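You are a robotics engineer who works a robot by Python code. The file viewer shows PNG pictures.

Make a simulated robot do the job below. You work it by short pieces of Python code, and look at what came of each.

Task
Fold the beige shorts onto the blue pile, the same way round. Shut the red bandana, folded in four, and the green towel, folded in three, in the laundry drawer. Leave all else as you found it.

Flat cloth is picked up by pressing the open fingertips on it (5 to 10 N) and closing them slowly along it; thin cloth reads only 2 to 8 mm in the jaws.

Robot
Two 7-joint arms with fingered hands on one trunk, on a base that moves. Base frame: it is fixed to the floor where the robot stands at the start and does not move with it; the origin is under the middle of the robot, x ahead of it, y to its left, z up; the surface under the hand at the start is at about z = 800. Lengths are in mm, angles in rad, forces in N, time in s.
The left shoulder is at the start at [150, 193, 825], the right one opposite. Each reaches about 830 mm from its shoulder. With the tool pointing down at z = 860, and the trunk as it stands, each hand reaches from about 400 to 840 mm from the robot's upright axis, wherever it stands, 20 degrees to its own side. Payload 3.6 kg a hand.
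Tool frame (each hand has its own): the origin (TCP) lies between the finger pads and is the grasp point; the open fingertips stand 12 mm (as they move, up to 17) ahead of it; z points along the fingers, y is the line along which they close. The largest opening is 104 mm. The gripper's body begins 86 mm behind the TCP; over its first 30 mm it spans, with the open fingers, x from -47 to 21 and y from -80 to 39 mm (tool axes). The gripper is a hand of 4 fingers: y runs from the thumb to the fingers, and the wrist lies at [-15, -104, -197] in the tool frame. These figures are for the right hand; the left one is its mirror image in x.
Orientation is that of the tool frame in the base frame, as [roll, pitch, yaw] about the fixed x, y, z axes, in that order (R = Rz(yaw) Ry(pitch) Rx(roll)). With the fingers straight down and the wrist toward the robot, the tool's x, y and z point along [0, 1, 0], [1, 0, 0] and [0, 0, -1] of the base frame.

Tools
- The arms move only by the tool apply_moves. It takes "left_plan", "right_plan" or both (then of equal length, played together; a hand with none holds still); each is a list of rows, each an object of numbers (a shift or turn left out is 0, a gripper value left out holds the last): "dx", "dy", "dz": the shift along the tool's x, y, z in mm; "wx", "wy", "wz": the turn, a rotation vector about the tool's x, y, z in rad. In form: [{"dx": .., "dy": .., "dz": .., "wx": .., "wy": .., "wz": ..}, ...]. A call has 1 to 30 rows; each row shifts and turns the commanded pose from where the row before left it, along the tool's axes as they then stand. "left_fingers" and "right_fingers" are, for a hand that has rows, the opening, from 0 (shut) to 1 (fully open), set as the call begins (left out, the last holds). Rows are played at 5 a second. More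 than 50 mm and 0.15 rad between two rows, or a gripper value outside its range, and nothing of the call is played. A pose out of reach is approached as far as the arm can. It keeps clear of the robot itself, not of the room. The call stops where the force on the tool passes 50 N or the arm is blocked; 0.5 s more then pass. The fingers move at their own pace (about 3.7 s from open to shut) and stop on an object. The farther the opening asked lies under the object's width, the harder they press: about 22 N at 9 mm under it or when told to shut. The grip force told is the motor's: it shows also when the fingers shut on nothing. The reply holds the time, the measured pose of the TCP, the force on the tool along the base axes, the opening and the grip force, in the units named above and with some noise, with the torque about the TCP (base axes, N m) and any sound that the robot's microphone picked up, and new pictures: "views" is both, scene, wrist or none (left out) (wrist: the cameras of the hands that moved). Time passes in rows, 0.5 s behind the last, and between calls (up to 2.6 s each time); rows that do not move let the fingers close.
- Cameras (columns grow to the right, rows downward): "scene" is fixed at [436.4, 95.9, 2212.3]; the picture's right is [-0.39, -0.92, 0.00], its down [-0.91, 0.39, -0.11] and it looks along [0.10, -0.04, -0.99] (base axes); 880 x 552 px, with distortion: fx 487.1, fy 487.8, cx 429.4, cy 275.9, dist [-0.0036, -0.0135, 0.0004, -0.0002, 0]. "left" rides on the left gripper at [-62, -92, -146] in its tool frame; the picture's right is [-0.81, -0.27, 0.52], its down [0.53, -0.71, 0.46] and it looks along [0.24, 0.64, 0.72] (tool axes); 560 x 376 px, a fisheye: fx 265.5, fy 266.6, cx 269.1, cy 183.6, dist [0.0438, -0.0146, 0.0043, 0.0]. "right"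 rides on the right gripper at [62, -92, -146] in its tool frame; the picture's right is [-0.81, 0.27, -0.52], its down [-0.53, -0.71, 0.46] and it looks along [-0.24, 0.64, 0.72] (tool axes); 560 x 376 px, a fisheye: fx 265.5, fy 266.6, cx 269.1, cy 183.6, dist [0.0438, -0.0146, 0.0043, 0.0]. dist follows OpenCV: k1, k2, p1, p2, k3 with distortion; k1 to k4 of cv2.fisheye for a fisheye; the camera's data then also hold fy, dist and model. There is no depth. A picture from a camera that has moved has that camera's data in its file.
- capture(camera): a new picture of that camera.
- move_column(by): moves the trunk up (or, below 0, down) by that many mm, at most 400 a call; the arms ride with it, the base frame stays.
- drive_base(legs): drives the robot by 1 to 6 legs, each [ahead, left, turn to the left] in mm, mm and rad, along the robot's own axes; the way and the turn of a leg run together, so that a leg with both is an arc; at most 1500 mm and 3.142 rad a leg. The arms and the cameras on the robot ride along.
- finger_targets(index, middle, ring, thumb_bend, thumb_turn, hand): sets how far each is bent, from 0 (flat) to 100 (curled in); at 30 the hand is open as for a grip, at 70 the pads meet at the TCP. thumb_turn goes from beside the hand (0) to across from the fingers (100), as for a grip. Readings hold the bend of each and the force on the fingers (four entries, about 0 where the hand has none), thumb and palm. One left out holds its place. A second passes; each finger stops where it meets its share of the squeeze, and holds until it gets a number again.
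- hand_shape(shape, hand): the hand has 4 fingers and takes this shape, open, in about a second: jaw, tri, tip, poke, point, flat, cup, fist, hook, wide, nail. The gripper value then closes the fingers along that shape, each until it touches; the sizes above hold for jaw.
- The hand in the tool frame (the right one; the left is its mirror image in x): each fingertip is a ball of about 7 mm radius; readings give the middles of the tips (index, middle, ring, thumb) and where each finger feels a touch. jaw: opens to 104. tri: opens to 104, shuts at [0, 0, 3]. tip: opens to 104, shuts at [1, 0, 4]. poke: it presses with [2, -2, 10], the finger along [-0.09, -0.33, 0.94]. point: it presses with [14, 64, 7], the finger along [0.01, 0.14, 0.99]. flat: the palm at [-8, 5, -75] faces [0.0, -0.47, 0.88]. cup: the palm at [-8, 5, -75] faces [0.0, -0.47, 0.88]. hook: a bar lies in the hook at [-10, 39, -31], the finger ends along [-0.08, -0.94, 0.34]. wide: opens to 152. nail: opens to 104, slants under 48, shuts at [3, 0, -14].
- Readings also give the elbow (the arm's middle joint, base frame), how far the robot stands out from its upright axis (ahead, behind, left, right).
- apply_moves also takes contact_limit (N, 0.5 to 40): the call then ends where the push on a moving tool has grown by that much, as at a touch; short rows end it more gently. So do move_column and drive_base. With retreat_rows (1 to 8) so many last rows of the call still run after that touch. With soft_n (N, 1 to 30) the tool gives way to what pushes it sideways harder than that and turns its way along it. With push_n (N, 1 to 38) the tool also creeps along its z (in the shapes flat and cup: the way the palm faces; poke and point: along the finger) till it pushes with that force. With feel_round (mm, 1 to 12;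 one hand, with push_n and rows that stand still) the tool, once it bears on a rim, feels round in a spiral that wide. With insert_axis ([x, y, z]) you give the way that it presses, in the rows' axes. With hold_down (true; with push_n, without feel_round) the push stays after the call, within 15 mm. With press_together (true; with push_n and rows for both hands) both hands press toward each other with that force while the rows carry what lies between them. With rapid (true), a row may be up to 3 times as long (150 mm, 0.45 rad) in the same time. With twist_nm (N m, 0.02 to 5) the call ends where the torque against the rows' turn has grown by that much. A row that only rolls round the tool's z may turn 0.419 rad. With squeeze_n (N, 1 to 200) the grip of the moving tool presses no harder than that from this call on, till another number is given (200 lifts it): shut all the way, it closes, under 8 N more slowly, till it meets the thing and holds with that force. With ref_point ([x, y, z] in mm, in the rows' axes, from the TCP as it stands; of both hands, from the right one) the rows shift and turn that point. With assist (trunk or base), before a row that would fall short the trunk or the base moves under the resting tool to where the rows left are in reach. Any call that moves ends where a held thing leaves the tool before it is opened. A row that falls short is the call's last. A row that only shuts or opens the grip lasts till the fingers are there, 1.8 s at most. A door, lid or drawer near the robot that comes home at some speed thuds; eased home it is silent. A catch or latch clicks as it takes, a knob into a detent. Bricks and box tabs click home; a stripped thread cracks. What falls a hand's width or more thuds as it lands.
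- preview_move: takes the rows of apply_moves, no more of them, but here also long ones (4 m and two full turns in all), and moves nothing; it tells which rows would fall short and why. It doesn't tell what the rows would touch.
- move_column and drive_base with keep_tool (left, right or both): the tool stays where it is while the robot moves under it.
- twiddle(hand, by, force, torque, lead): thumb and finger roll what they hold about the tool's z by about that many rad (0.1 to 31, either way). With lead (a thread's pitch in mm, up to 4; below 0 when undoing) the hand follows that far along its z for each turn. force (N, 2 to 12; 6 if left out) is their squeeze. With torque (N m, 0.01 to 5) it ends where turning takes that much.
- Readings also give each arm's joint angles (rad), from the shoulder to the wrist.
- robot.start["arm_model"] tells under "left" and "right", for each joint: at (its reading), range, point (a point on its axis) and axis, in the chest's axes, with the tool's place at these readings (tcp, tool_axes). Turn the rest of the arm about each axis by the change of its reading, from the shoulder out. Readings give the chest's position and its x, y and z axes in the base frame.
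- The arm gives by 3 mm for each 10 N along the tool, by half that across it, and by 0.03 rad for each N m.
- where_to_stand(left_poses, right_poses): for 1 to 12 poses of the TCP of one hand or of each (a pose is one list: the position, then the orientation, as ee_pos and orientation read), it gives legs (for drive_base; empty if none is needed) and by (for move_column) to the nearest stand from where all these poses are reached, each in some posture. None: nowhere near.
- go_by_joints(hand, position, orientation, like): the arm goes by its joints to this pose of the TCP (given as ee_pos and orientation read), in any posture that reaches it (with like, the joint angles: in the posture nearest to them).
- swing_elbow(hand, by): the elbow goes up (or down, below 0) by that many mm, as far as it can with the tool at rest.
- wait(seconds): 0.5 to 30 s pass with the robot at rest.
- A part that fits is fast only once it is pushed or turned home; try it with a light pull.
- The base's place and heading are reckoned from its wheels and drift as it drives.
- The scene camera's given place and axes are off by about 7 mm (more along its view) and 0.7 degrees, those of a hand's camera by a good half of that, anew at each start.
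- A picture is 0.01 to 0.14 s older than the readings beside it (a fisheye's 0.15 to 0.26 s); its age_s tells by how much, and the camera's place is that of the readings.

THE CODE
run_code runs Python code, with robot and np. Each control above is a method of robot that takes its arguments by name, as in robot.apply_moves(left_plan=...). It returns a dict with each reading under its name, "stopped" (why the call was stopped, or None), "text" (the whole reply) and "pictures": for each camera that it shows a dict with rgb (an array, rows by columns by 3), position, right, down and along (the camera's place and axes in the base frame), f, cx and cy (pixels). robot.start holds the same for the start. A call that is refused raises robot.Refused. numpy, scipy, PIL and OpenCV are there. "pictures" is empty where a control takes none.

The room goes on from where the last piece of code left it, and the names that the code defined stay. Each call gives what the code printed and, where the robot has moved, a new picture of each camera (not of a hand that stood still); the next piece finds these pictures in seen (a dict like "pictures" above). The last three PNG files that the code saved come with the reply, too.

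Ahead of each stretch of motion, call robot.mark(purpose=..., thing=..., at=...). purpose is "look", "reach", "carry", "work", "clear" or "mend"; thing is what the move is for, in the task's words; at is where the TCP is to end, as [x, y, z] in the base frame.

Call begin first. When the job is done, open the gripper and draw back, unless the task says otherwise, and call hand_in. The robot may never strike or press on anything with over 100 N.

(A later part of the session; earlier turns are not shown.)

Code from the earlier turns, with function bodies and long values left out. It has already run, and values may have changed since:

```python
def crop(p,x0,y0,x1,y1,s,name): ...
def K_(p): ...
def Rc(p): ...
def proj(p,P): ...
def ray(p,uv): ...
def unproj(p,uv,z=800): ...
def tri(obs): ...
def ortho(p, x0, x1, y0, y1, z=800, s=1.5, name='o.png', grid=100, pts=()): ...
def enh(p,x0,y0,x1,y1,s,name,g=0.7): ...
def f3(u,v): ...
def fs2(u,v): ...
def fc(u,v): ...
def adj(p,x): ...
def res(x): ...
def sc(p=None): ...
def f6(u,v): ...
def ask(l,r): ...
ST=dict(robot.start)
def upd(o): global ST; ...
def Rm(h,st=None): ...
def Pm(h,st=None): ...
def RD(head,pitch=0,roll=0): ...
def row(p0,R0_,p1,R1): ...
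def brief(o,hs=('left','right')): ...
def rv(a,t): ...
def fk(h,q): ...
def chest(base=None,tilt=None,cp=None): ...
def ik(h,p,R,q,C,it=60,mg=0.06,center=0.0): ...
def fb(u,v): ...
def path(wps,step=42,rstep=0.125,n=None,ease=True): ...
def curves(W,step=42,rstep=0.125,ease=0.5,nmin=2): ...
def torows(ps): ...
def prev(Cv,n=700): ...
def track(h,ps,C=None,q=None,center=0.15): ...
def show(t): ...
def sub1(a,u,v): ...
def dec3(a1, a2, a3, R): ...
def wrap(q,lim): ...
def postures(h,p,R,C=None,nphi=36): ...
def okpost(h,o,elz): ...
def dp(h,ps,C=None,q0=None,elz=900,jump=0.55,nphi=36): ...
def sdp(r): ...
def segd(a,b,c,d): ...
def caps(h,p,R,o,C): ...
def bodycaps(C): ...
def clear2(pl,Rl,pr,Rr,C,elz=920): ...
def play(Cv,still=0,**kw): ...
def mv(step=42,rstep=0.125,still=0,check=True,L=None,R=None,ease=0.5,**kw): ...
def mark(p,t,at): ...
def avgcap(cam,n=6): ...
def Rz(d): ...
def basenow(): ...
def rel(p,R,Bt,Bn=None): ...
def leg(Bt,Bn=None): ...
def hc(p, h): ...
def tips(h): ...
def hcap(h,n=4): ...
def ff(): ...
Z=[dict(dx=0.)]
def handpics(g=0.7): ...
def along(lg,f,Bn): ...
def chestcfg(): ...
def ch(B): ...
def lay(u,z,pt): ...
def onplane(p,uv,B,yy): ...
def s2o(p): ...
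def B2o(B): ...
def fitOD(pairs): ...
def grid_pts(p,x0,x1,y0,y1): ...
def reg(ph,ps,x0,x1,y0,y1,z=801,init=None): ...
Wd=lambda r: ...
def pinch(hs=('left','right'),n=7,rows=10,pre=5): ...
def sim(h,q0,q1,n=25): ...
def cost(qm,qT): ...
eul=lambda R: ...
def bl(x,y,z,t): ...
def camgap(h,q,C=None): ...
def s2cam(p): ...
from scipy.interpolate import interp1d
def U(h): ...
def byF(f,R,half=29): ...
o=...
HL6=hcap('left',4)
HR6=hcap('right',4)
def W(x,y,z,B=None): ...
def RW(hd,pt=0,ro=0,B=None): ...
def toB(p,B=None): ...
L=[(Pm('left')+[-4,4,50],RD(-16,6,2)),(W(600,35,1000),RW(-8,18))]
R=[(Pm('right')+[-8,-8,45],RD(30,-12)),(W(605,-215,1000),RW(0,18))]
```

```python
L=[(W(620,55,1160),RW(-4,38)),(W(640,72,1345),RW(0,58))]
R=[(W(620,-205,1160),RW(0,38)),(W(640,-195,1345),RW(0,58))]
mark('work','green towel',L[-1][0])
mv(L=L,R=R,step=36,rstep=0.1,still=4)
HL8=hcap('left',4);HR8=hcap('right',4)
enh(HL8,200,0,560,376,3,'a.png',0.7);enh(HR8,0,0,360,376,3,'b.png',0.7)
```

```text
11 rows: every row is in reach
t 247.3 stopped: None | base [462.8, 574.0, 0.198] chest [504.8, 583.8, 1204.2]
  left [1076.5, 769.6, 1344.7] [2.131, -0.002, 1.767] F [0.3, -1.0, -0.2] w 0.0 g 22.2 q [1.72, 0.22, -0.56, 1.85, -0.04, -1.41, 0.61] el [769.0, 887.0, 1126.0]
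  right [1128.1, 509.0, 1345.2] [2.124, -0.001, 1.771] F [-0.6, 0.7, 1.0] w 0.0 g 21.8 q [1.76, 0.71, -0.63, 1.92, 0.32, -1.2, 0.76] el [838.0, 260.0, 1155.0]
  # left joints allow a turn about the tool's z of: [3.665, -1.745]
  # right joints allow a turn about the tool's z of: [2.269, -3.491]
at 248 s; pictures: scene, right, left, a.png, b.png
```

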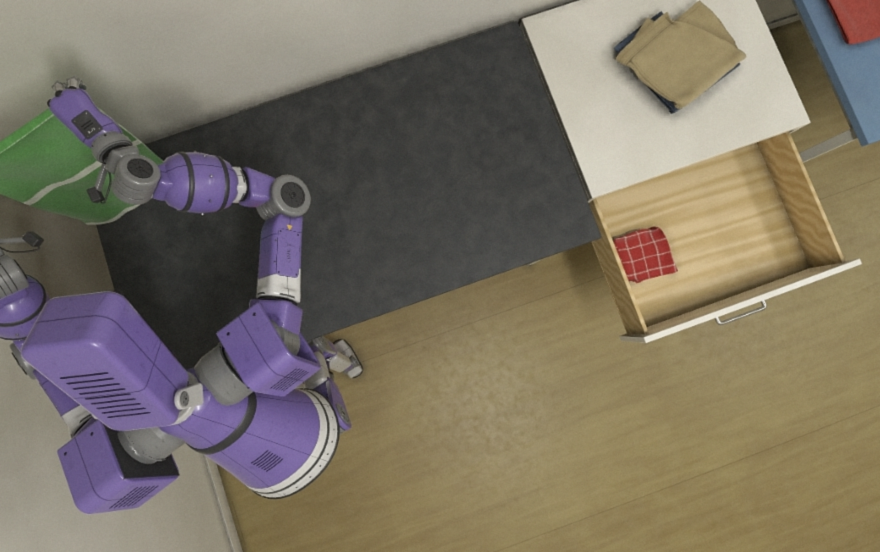

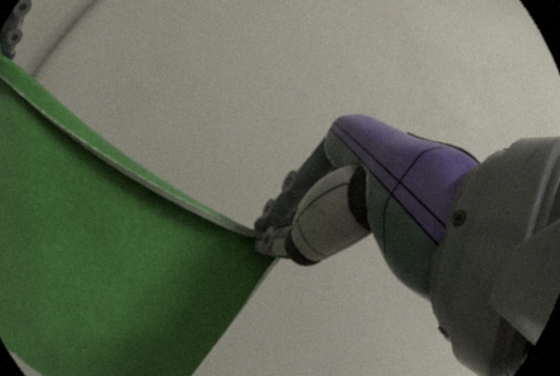

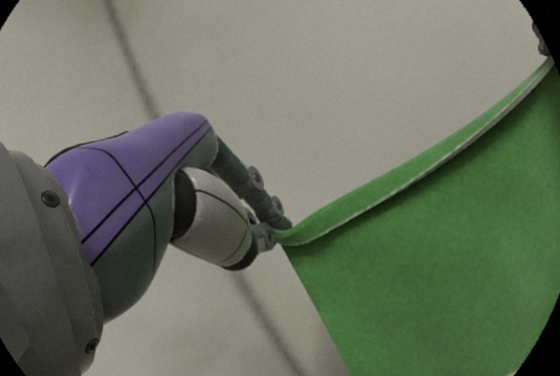

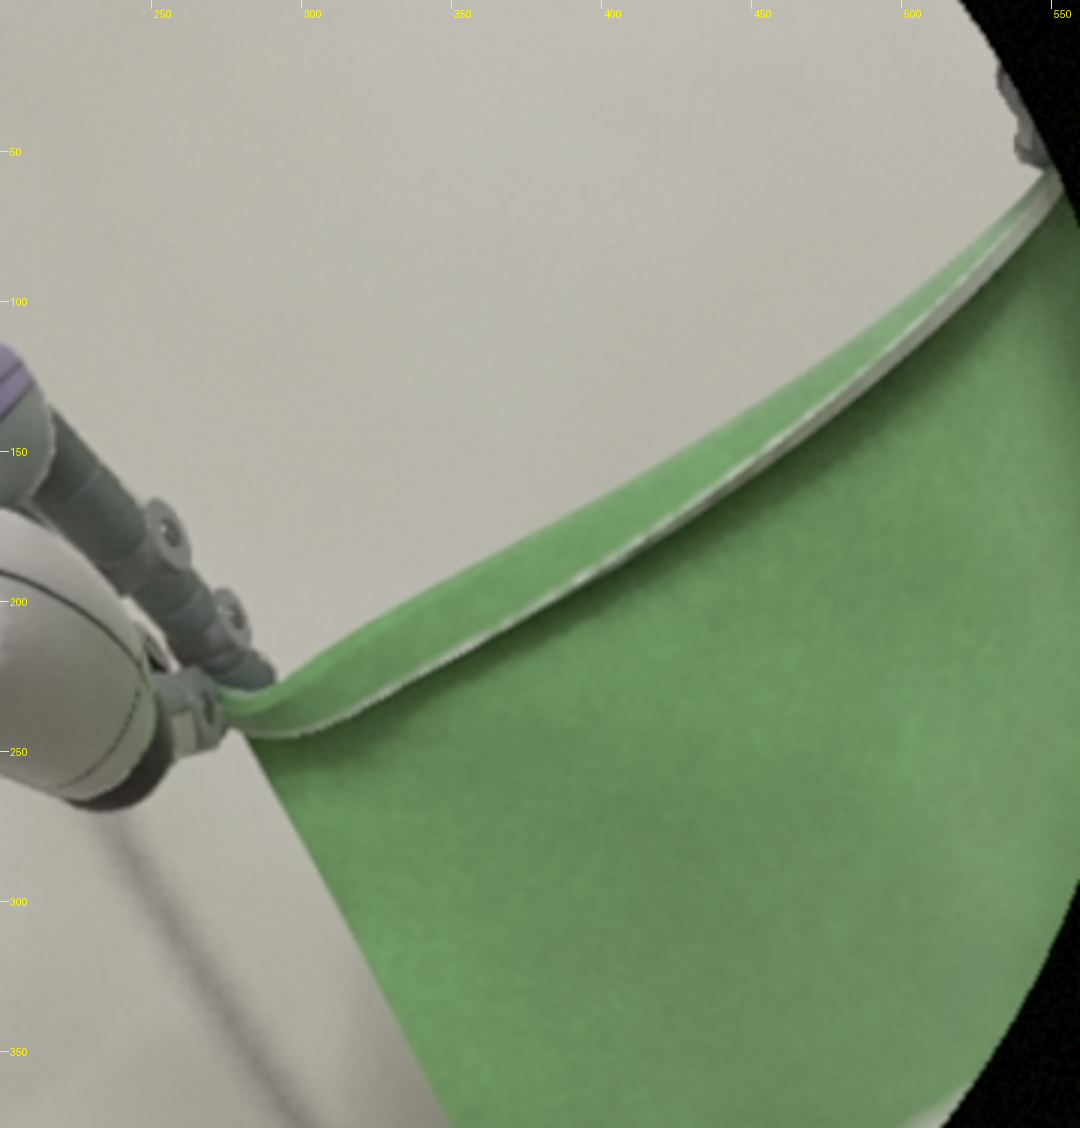

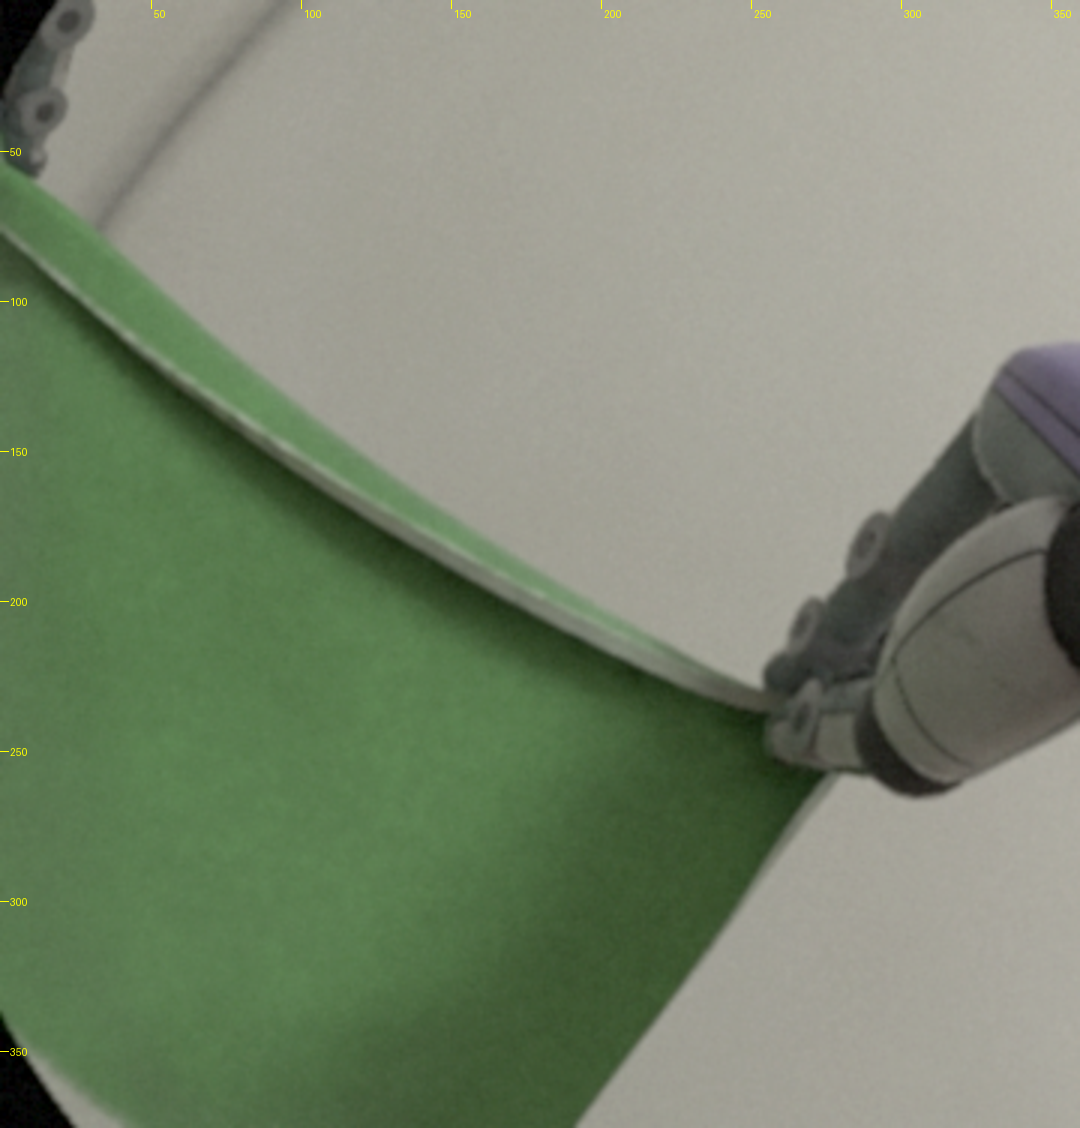

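```python
S=s2cam(sc(avgcap('scene',6)));enh(S,0,70,200,260,6,'a.png',0.7)
l,r=Pm('left'),Pm('right');u=(l-r)/np.linalg.norm(l-r)
for z in (1345,1100,900,850,800):
    print(z,proj(S,np.array([[*(l+u*15)[:2],z],[*(r-u*15)[:2],z]])).round(0).tolist())
```

```text
1345 [[-55.0, 184.0], [76.0, 92.0]]
1100 [[45.0, 213.0], [150.0, 140.0]]
900 [[101.0, 230.0], [191.0, 167.0]]
850 [[113.0, 233.0], [199.0, 173.0]]
800 [[124.0, 236.0], [207.0, 178.0]]
at 251 s; pictures: a.png
```

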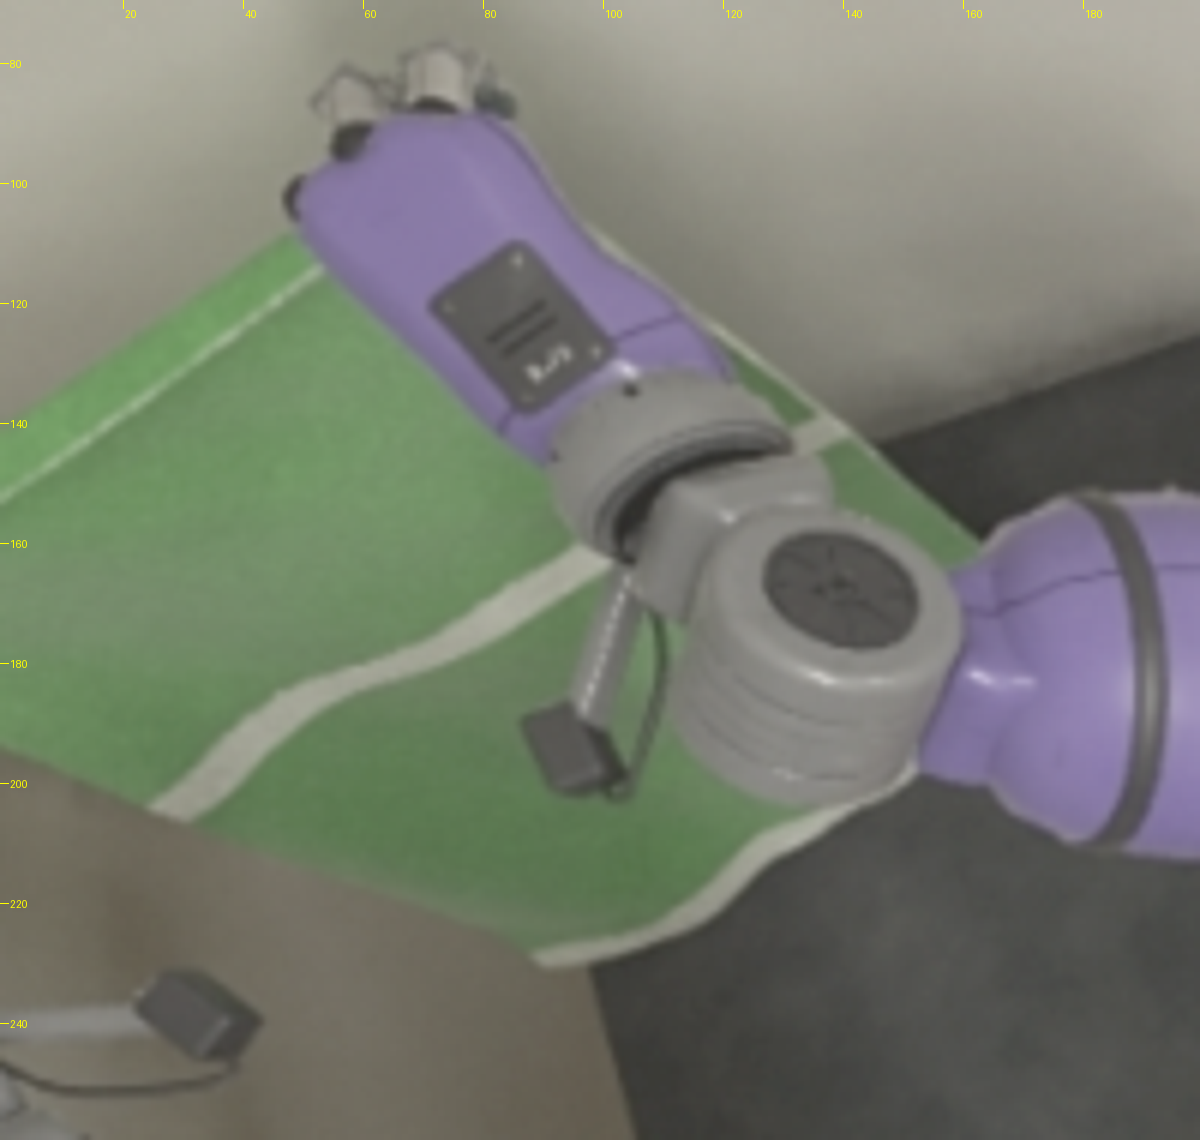

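```python
B8=(155,90,-5.8);l8=leg(B8);print(l8)
print({h:[ (j.get('range')) for j in robot.start['arm_model'][h]['joints']] if 'joints' in robot.start['arm_model'][h] else list(robot.start['arm_model'][h].keys()) for h in ('left',)})
mark('carry','green towel',W(640,72,1345,B8))
o=robot.drive_base(legs=[l8]);brief(o)
```

```text
[-332.0867363676892, -470.2989262220352, -0.2992290966156711]
{'left': ['at', 'range', 'point', 'axis', 'slides', 'tcp', 'tool_axes']}
t 256.1 stopped: None | base [155.3, 82.0, -0.092] chest [204.0, 80.9, 1204.3]
  left [805.5, 97.0, 1344.2] [2.131, -0.001, 1.48] F [0.0, -0.8, -0.5] w 0.0 g 22.0 q [1.71, 0.22, -0.57, 1.85, -0.04, -1.4, 0.61] el [543.0, 296.0, 1126.0]
  right [780.5, -167.8, 1345.1] [2.124, 0.0, 1.484] F [-0.3, 0.9, 0.8] w 0.0 g 22.3 q [1.76, 0.71, -0.63, 1.92, 0.32, -1.2, 0.76] el [432.0, -325.0, 1155.0]
at 256 s; pictures: scene, right, left
```

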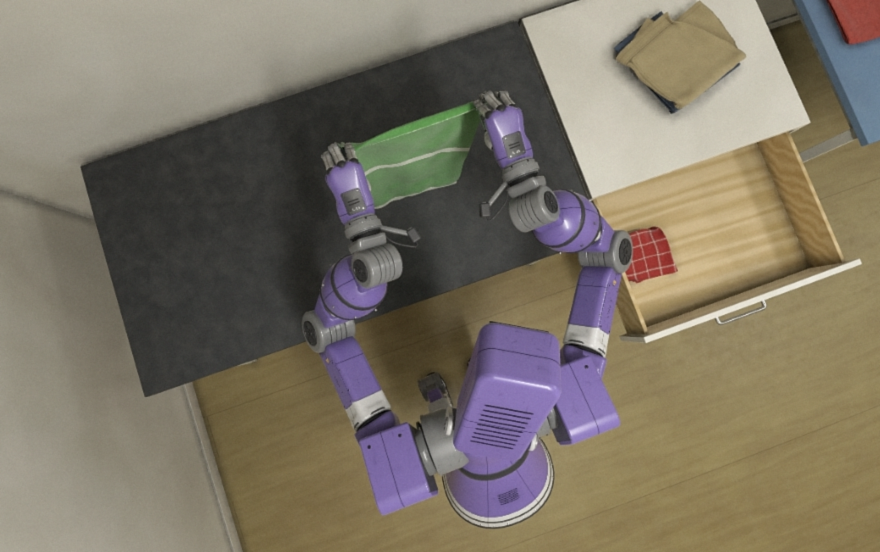

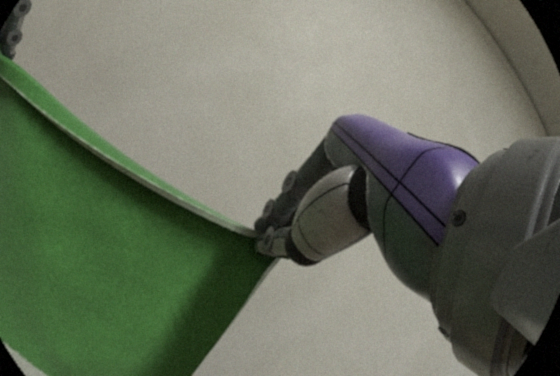

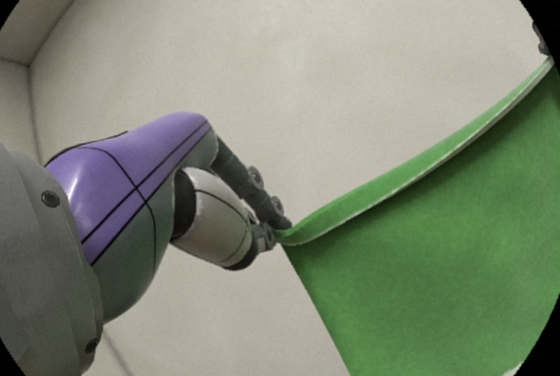

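```python
S0=sc(avgcap('scene',6));enh(S0,310,75,540,250,5,'a.png',0.7)
print(robot.start['arm_model']['left']['range'])
for h in ('left','right'):
    T=tips(h);print(h,T.round(0).tolist(),proj(S0,T).round(1).tolist(),proj(s2cam(S0),T).round(1).tolist())
```

```text
[[-1.15192, 2.96706], [-0.40143, 2.56563], [-2.56563, 2.56563], [0.03491, 2.51327], [-2.86234, 2.86234], [-2.00713, 2.00713], [-3.00197, 3.00197]]
left [[812.0, 88.0, 1346.0], [811.0, 109.0, 1346.0], [809.0, 124.0, 1344.0], [807.0, 100.0, 1345.0]] [[354.2, 132.3], [344.0, 136.6], [337.1, 141.3], [349.1, 137.3]] [[342.8, 150.9], [332.8, 155.6], [326.0, 160.6], [337.9, 156.1]]
right [[784.0, -161.0, 1343.0], [786.0, -177.0, 1344.0], [778.0, -196.0, 1344.0], [778.0, -168.0, 1335.0]] [[484.2, 96.0], [491.6, 92.1], [502.8, 92.1], [488.1, 99.7]] [[471.8, 109.1], [479.0, 104.9], [490.3, 104.5], [475.8, 112.5]]
at 258 s; pictures: a.png
```

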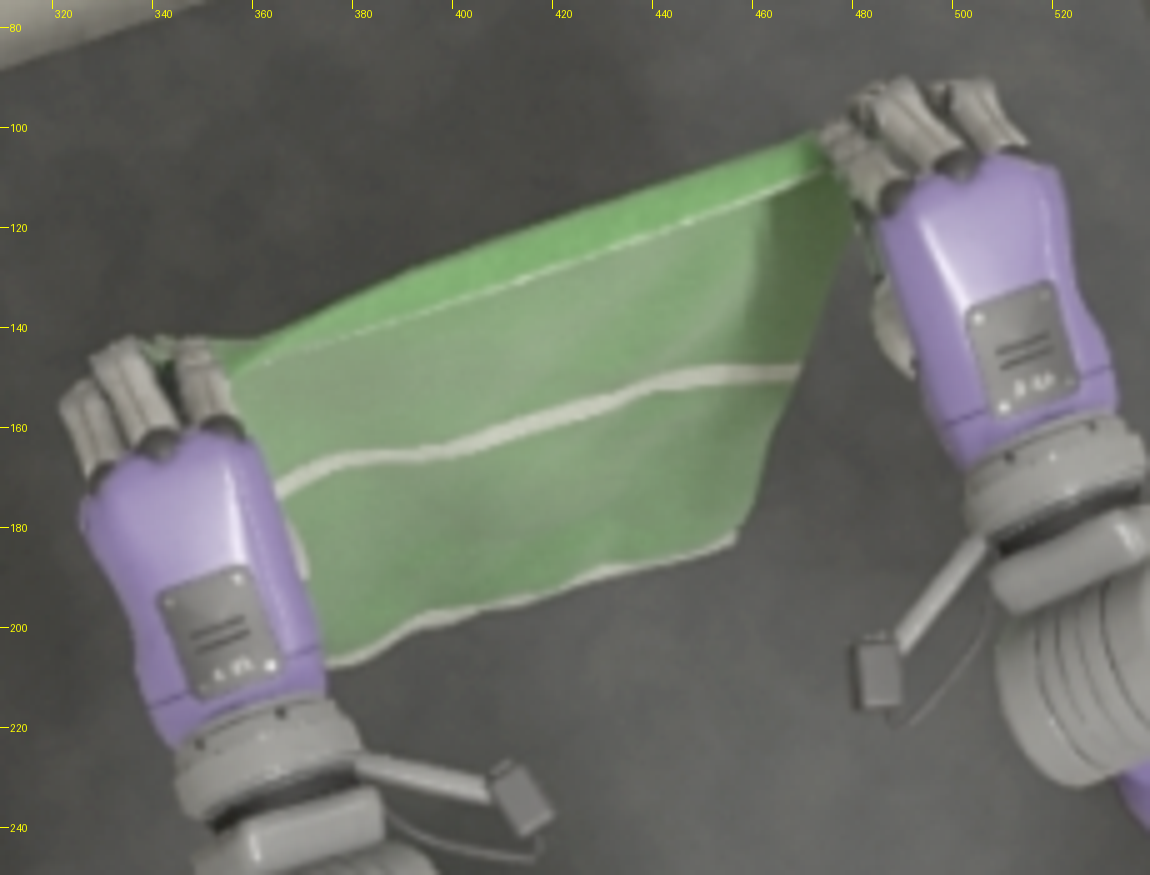

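```python
fitOD([(unproj(S0,[(347,144)],1346)[0][:2],tips('left')[0][:2]),(unproj(S0,[(476,102)],1343)[0][:2],tips('right')[0][:2])])
So=s2cam(S0)
for z in (980,940,900,860): print(z,[toB(q).round(0).tolist() for q in unproj(So,[(457,183),(420,193),(377,208)],z)])
for z in (1160,1120): print(z,[toB(q).round(0).tolist() for q in unproj(So,[(469,149),(420,158),(366,173)],z)])
print('edge',[toB(s2o((478+0.0595*(y+465),y))).round(0) for y in (-200,0,200)])
hw=133
def LR(x,z,pt,hd=0,w=None,yc=0): w=w or hw;return (W(x,yc+w,z),RW(-hd,pt)),(W(x,yc-w,z),RW(hd,pt))
def path2(pts): 
    q=[LR(*p) for p in pts];return [a for a,b in q],[b for a,b in q]
P1=[(790,1270,56),(835,1200,54),(770,1175,52),(640,1065,48),(480,920,42)]
P2=[(560,912,15),(620,870,-15),(645,826,-28)]
L,R=path2(P1+P2);prev(curves({'left':L,'right':R}))
```

```text
OD -2.49 [788. -17.] [ 10. -20.] [[0.0, 0.0], [-0.0, -0.0]]
980 [[610.0, -155.0, 980.0], [618.0, -56.0, 980.0], [619.0, 62.0, 980.0]]
940 [[621.0, -161.0, 940.0], [629.0, -59.0, 940.0], [629.0, 63.0, 940.0]]
900 [[631.0, -167.0, 900.0], [639.0, -62.0, 900.0], [640.0, 64.0, 900.0]]
860 [[641.0, -173.0, 860.0], [650.0, -65.0, 860.0], [651.0, 64.0, 860.0]]
1160 [[627.0, -179.0, 1160.0], [645.0, -69.0, 1160.0], [654.0, 55.0, 1160.0]]
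1120 [[640.0, -187.0, 1120.0], [659.0, -73.0, 1120.0], [668.0, 56.0, 1120.0]]
edge [array([ 366., -256.,    0.]), array([368., -56.,   0.]), array([370., 145.,   0.])]
28 rows: every row is in reach
at 258 s; pictures: scene
```

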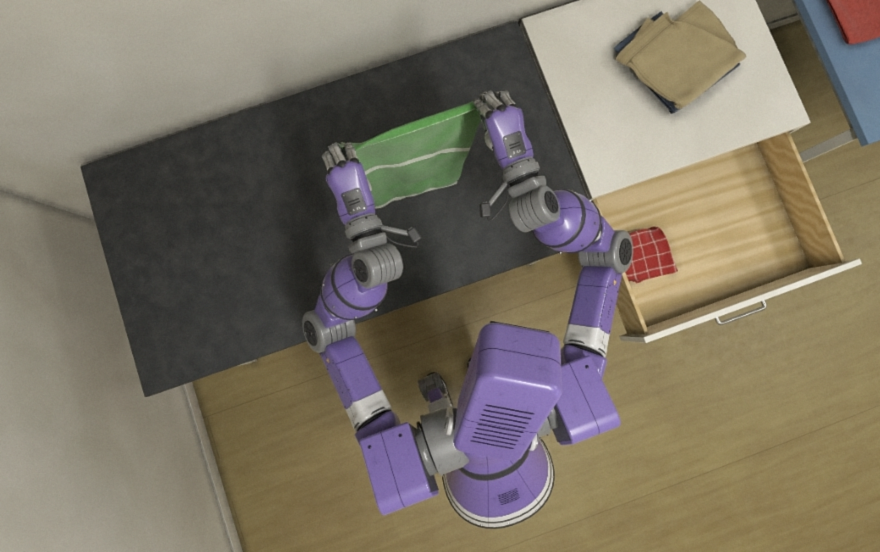

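```python
def toRob(p,B):
    q=dict(p);M=Rz(-B[2]);q['position']=toB(p['position'],B)
    for k in ('right','down','along'): q[k]=M@np.array(p[k])
    return q
Sa=toRob(S,(462.8,574.0,11.34));Sb=toRob(So,basenow())
def match(pa_,c1,pb_,c2,zs):
    C2=interp1d(np.arange(len(c2)),np.array(c2,float),axis=0)(np.linspace(0,len(c2)-1,600))
    for u in c1:
        X=np.array([unproj(pa_,[u],z)[0] for z in zs]);uv=proj(pb_,X);d=np.linalg.norm(uv[:,None]-C2[None],axis=2).min(1);i=d.argmin();print(u,X[i].round(0),d[i].round(2))
match(Sa,[(100,229.5),(110,226.5),(120,220.5),(127,212),(140,205),(152,198)],Sb,[(368,209),(377,208),(385,204.5),(393,200),(405,197),(420,193),(432,190),(445,187),(457,183)],np.arange(820,1050,1.))
match(Sa,[(40,193),(50,186),(70,178),(85,169),(98,162),(136,141.5)],Sb,[(366,173),(378,166.5),(395,165),(420,158),(447,150),(469,149)],np.arange(1050,1250,1.))
```

```text
(100, 229.5) [644.  89. 898.] 0.88
(110, 226.5) [650.  74. 871.] 0.06
(120, 220.5) [651.  44. 865.] 0.04
(127, 212) [651.   9. 880.] 0.08
(140, 205) [649. -29. 875.] 0.04
(152, 198) [646. -67. 874.] 0.04
(40, 193) [ 662.   51. 1138.] 0.04
(50, 186) [ 669.   28. 1128.] 0.07
(70, 178) [ 662.  -16. 1121.] 0.09
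(85, 169) [ 660.  -55. 1119.] 0.11
(98, 162) [ 660.  -86. 1113.] 0.08
(136, 141.5) [ 641. -188. 1123.] 1.16
at 258 s; pictures: none, as the robot has not moved
```

```python
def pathY(pts):
    q=[LR(x,z,pt,0,hw,yc) for x,z,pt,yc in pts];return [a for a,b in q],[b for a,b in q]
P1=[(770,1325,57,-25),(845,1285,56,0),(795,1260,54,0),(700,1185,48,0),(560,1048,43,0),(445,930,45,0)]
P2=[(520,935,20,0),(600,900,-12,0),(640,826,-28,0)]
L,R=pathY(P1+P2);t=prev(curves({'left':L,'right':R}))
if 'fall short' not in t:
    L,R=pathY(P1);mark('work','green towel',L[-1][0])
    mv(L=L,R=R,step=28,rstep=0.1,still=3)
    So=s2cam(sc(avgcap('scene',4)));Sb=toRob(So,basenow());ortho(Sb,330,930,-300,300,z=803,s=1.6,name='o.png',grid=50)
```

```text
30 rows: every row is in reach
29 rows: every row is in reach
t 265.4 stopped: None | base [155.1, 81.7, -0.092] chest [203.8, 80.2, 1203.9]
  left [609.9, 173.0, 929.9] [2.354, -0.002, 1.479] F [0.1, -0.5, 0.2] w 0.0 g 22.1 q [0.3, 0.63, -0.64, 2.43, -0.78, -1.02, 1.1] el [239.0, 440.0, 932.0]
  right [585.3, -90.9, 929.8] [2.351, -0.001, 1.481] F [-0.6, 0.3, 1.2] w 0.0 g 21.8 q [0.58, 0.87, -0.96, 2.44, -0.8, -1.23, 1.38] el [230.0, -339.0, 980.0]
  # left joints allow a turn about the tool's z of: [5.411, -1.047]
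  # right joints allow a turn about the tool's z of: [2.094, -5.236]
at 266 s; pictures: scene, right, left, o.png
```

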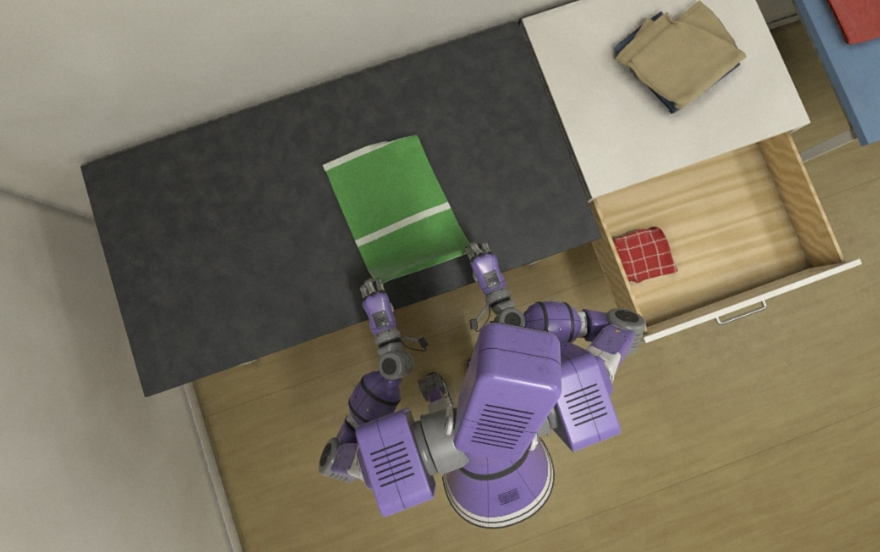

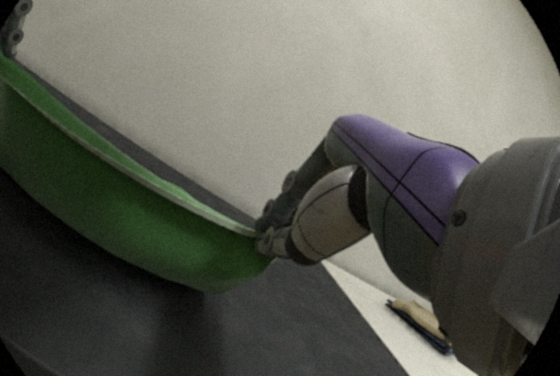

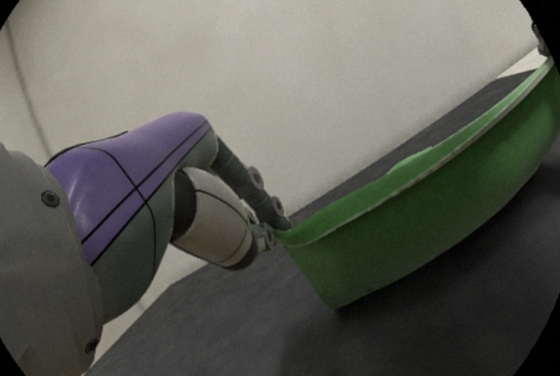

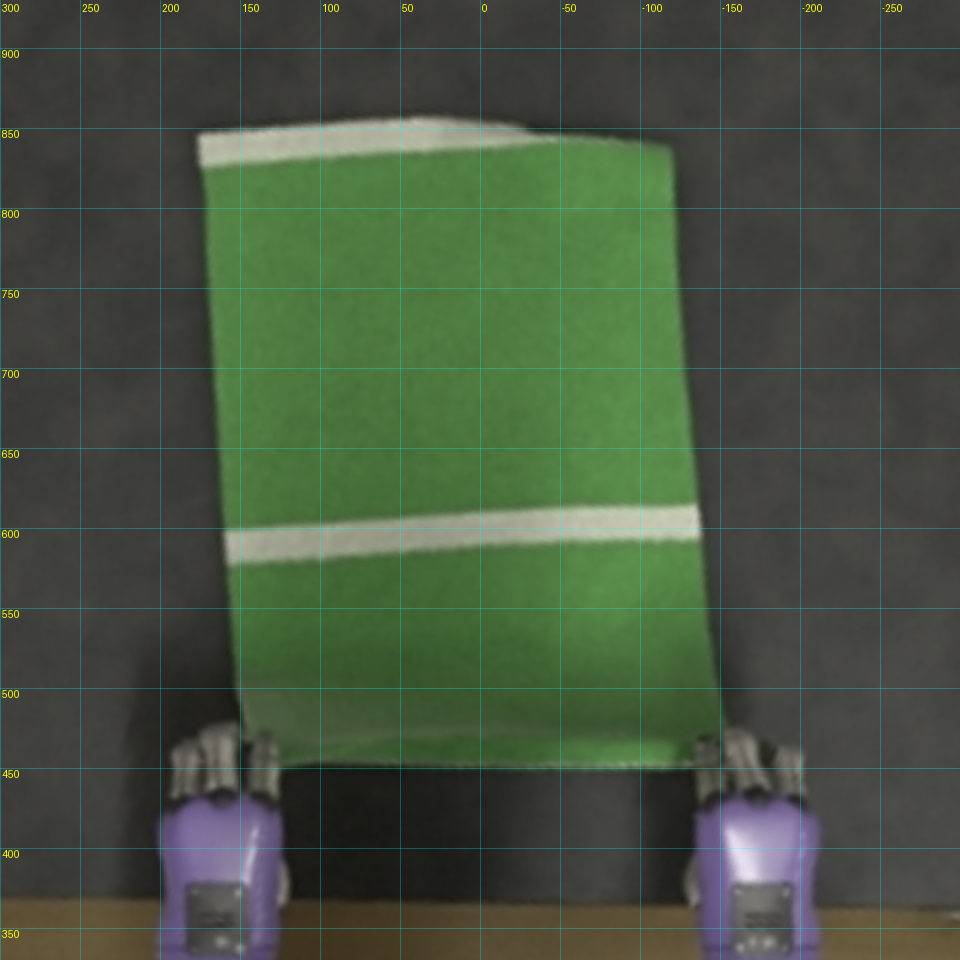

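```python
S1=sc(avgcap('scene',12));enh(S1,310,120,450,200,8,'a.png',0.7)
HL9=hcap('left',8);HR9=hcap('right',8)
enh(HL9,330,90,500,220,6,'b.png',0.6);enh(HR9,60,110,250,240,6,'c.png',0.6)
P=np.array([W(846,177,803),W(856,30,803),W(845,-30,803),W(838,-120,803),W(838,-120,830),W(845,-30,830)])
print(proj(HL9,P).round(0).tolist(),proj(HR9,P).round(0).tolist())
```

```text
[[316.0, 224.0], [372.0, 188.0], [396.0, 174.0], [431.0, 152.0], [425.0, 141.0], [390.0, 164.0]] [[92.0, 139.0], [145.0, 174.0], [167.0, 189.0], [201.0, 212.0], [207.0, 201.0], [173.0, 179.0]]
at 266 s; pictures: a.png, b.png, c.png
```

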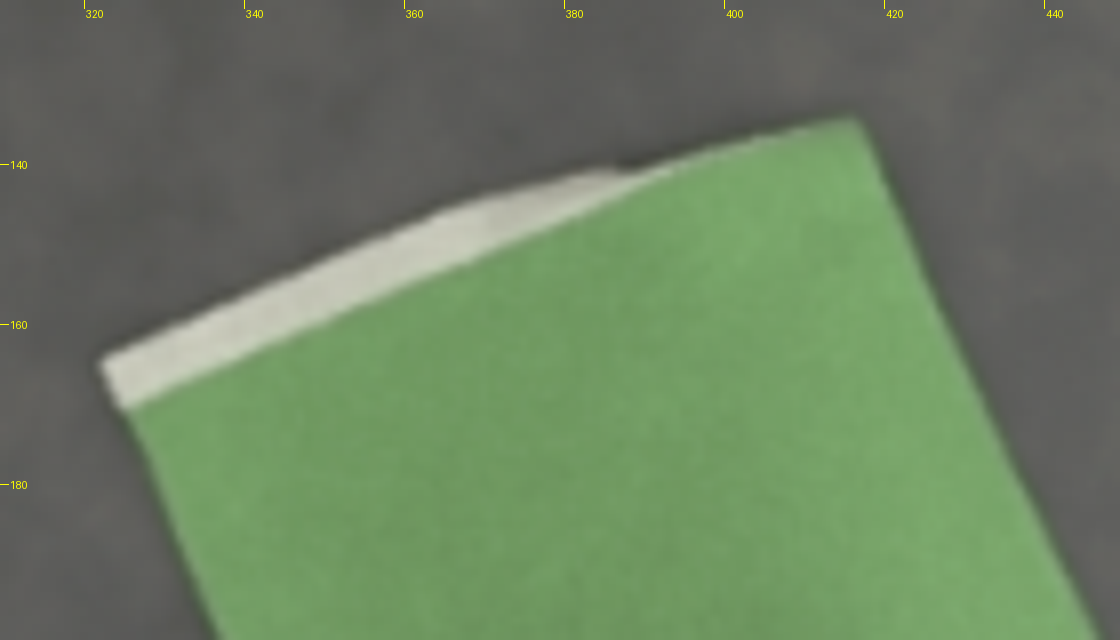

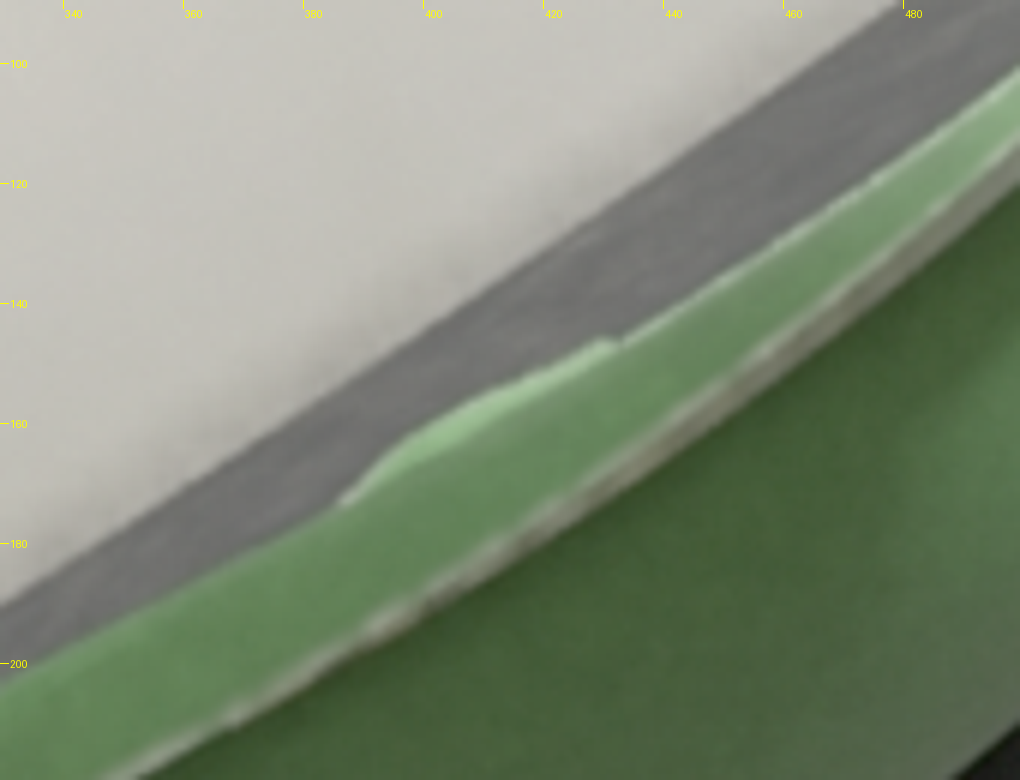

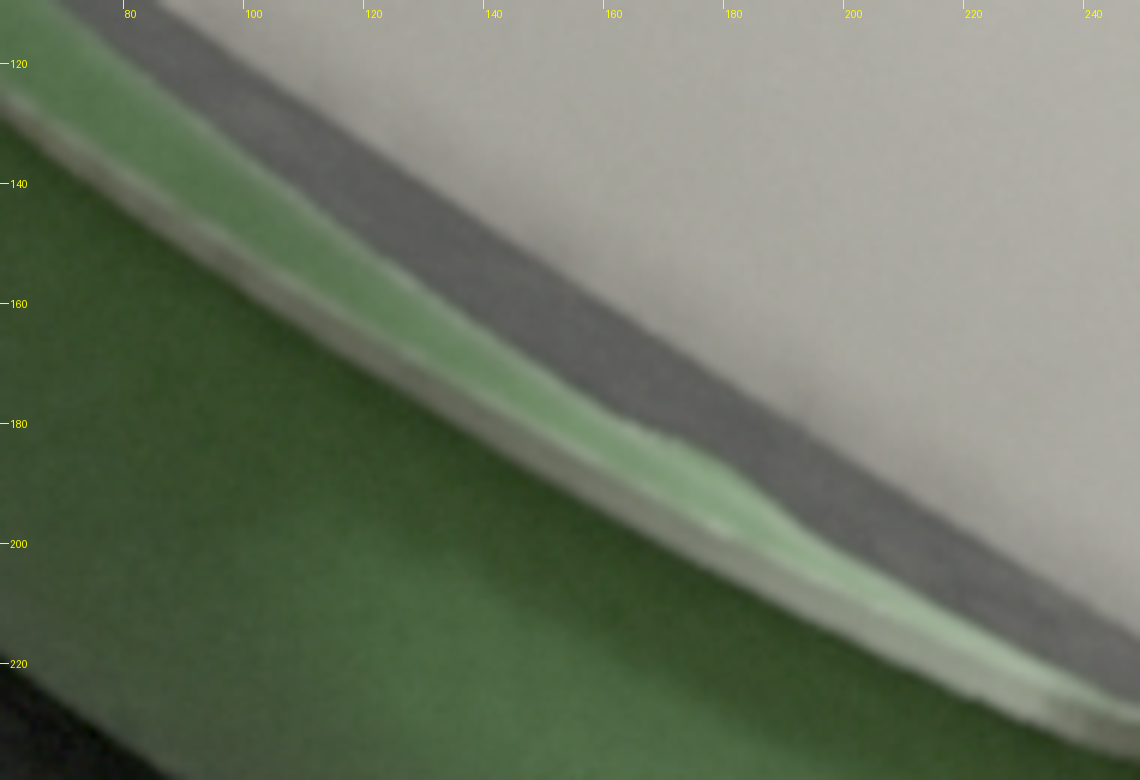

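```python
mark('work','green towel',W(345,133,930))
o=robot.drive_base(legs=[[-100,0,0]]);brief(o)
So=s2cam(sc(avgcap('scene',6)));Sb=toRob(So,basenow());ortho(Sb,350,950,-300,300,z=803,s=1.6,name='o.png',grid=50)
```

```text
t 267.1 stopped: None | base [55.2, 96.3, -0.09] chest [105.2, 88.9, 1204.0]
  left [511.4, 181.7, 930.3] [2.355, -0.002, 1.481] F [-0.2, -0.7, 0.2] w 0.0 g 21.6 q [0.3, 0.63, -0.64, 2.43, -0.78, -1.02, 1.1] el [142.0, 449.0, 932.0]
  right [487.1, -82.6, 929.9] [2.351, -0.001, 1.483] F [-0.6, 0.4, 1.0] w 0.0 g 22.2 q [0.58, 0.87, -0.96, 2.44, -0.8, -1.23, 1.38] el [132.0, -331.0, 980.0]
at 267 s; pictures: scene, right, left, o.png
```

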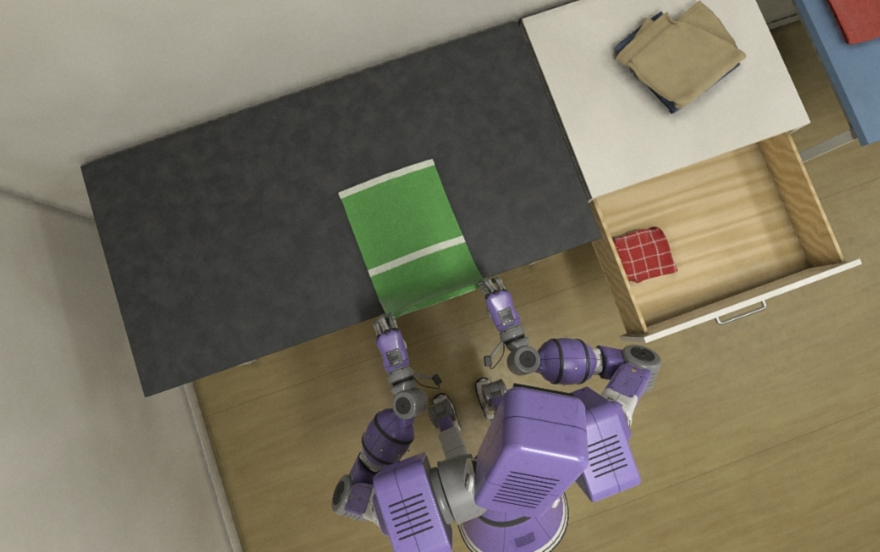

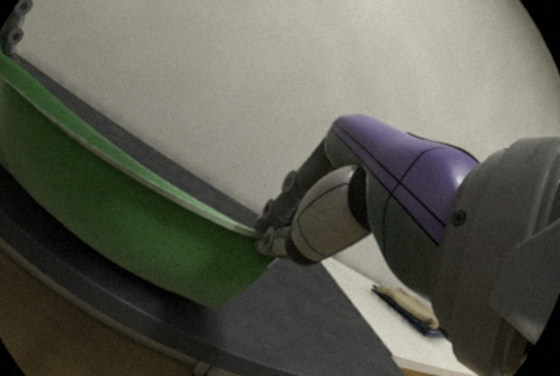

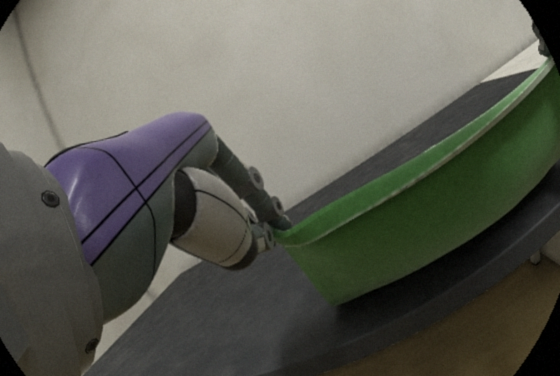

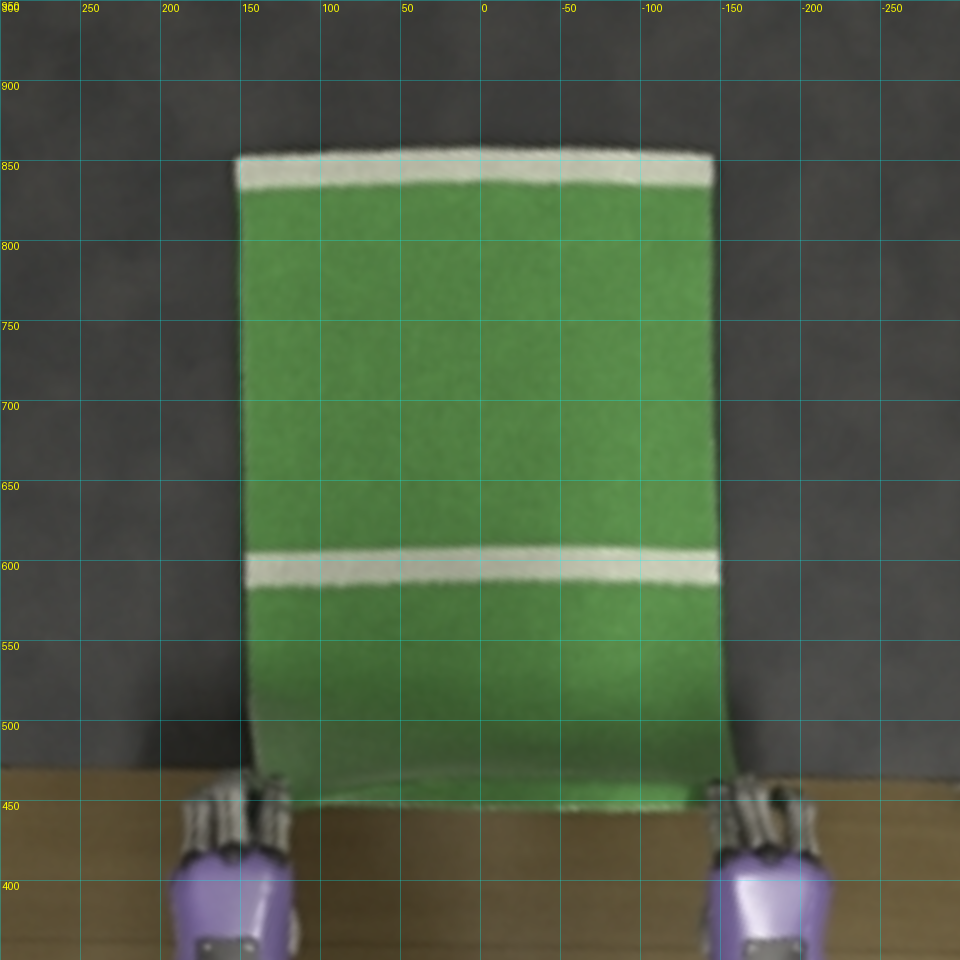

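```python
print(toB(Pm('left')),toB(Pm('right')))
Sb0=Sb
ortho(Sb,380,520,-220,220,z=930,s=2.5,name='t.png',grid=50,pts=[toB(t) for h in ('left','right') for t in tips(h)])
P2=[(500,922,25,-2),(555,900,2,0),(605,868,-20,2)]
P3=[(632,838,-30,2),(646,824,-32,2)]
L,R=pathY(P2+P3);t=prev(curves({'left':L,'right':R}))
```

```text
[446.6780087  126.05695754 930.3       ] [ 446.23125784 -139.35739854  929.9       ]
12 rows: left hand would fall short: row 12 (row 12: the arm is stretched; short by 8.0 mm and 0.017 rad; the last pose is in reach with the trunk moved by -50.0 mm; with assist the robot looks for a place from which the rows are in reach) | right hand would fall short: row 12 (row 12: the arm is stretched; short by 8.0 mm and 0.017 rad; the last pose is in reach with the trunk moved by -50.0 mm; with assist the robot looks for a place from which the rows are in reach)
at 267 s; pictures: scene, t.png
```

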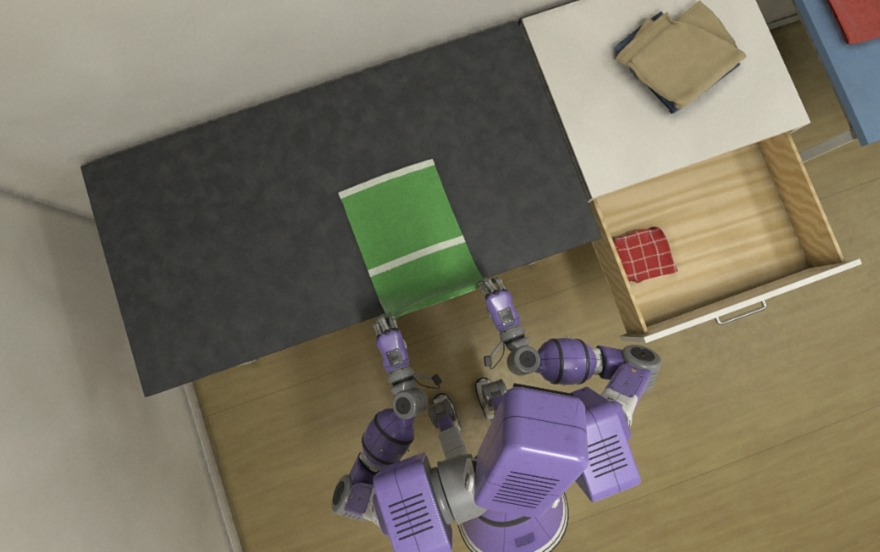

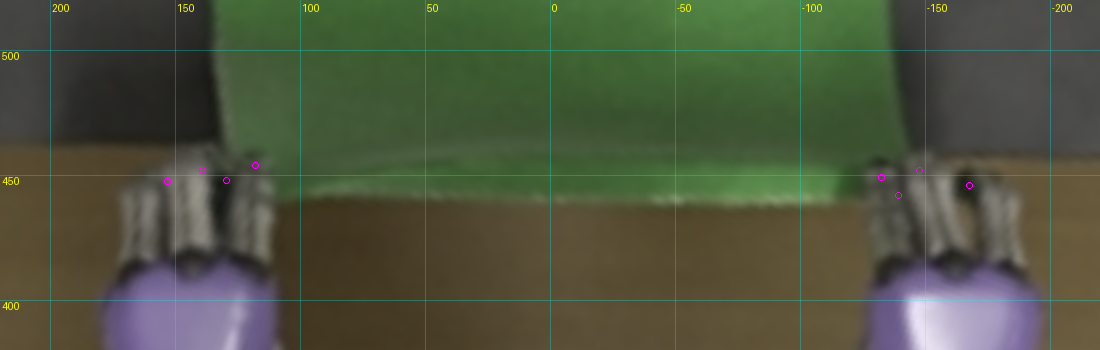

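```python
P2=[(500,922,25,-4),(555,900,2,-2),(606,866,-18,0)]
P3=[(632,838,-26,0),(645,824,-26,0)]
L,R=pathY(P2+P3);t=prev(curves({'left':L,'right':R}))
if 'fall short' not in t:
    mark('work','green towel',L[-1][0])
    L,R=pathY(P2+P3[:1])
    mv(L=L,R=R,step=22,rstep=0.1,still=2)
    So=s2cam(sc(avgcap('scene',6)));Sb=toRob(So,basenow());ortho(Sb,400,950,-300,300,z=803,s=1.6,name='o.png',grid=50)
```

```text
12 rows: every row is in reach
14 rows: every row is in reach
t 270.5 stopped: None | base [54.8, 96.3, -0.09] chest [105.3, 89.1, 1204.0]
  left [696.2, 172.2, 838.0] [-2.684, 0.0, 1.478] F [-0.1, -1.1, 0.2] w 0.0 g 21.9 q [1.46, 0.15, -0.59, 0.82, 0.51, -1.51, 0.3] el [418.0, 284.0, 1051.0]
  right [672.9, -92.3, 837.7] [-2.688, -0.003, 1.486] F [-0.2, 1.6, 0.8] w 0.0 g 22.0 q [1.52, 0.21, -0.83, 0.82, 0.73, -1.45, 0.39] el [382.0, -174.0, 1065.0]
  # left joints allow a turn about the tool's z of: [0.524, -0.698]
  # right joints allow a turn about the tool's z of: [0.698, -0.524]
at 271 s; pictures: scene, right, left, o.png
```

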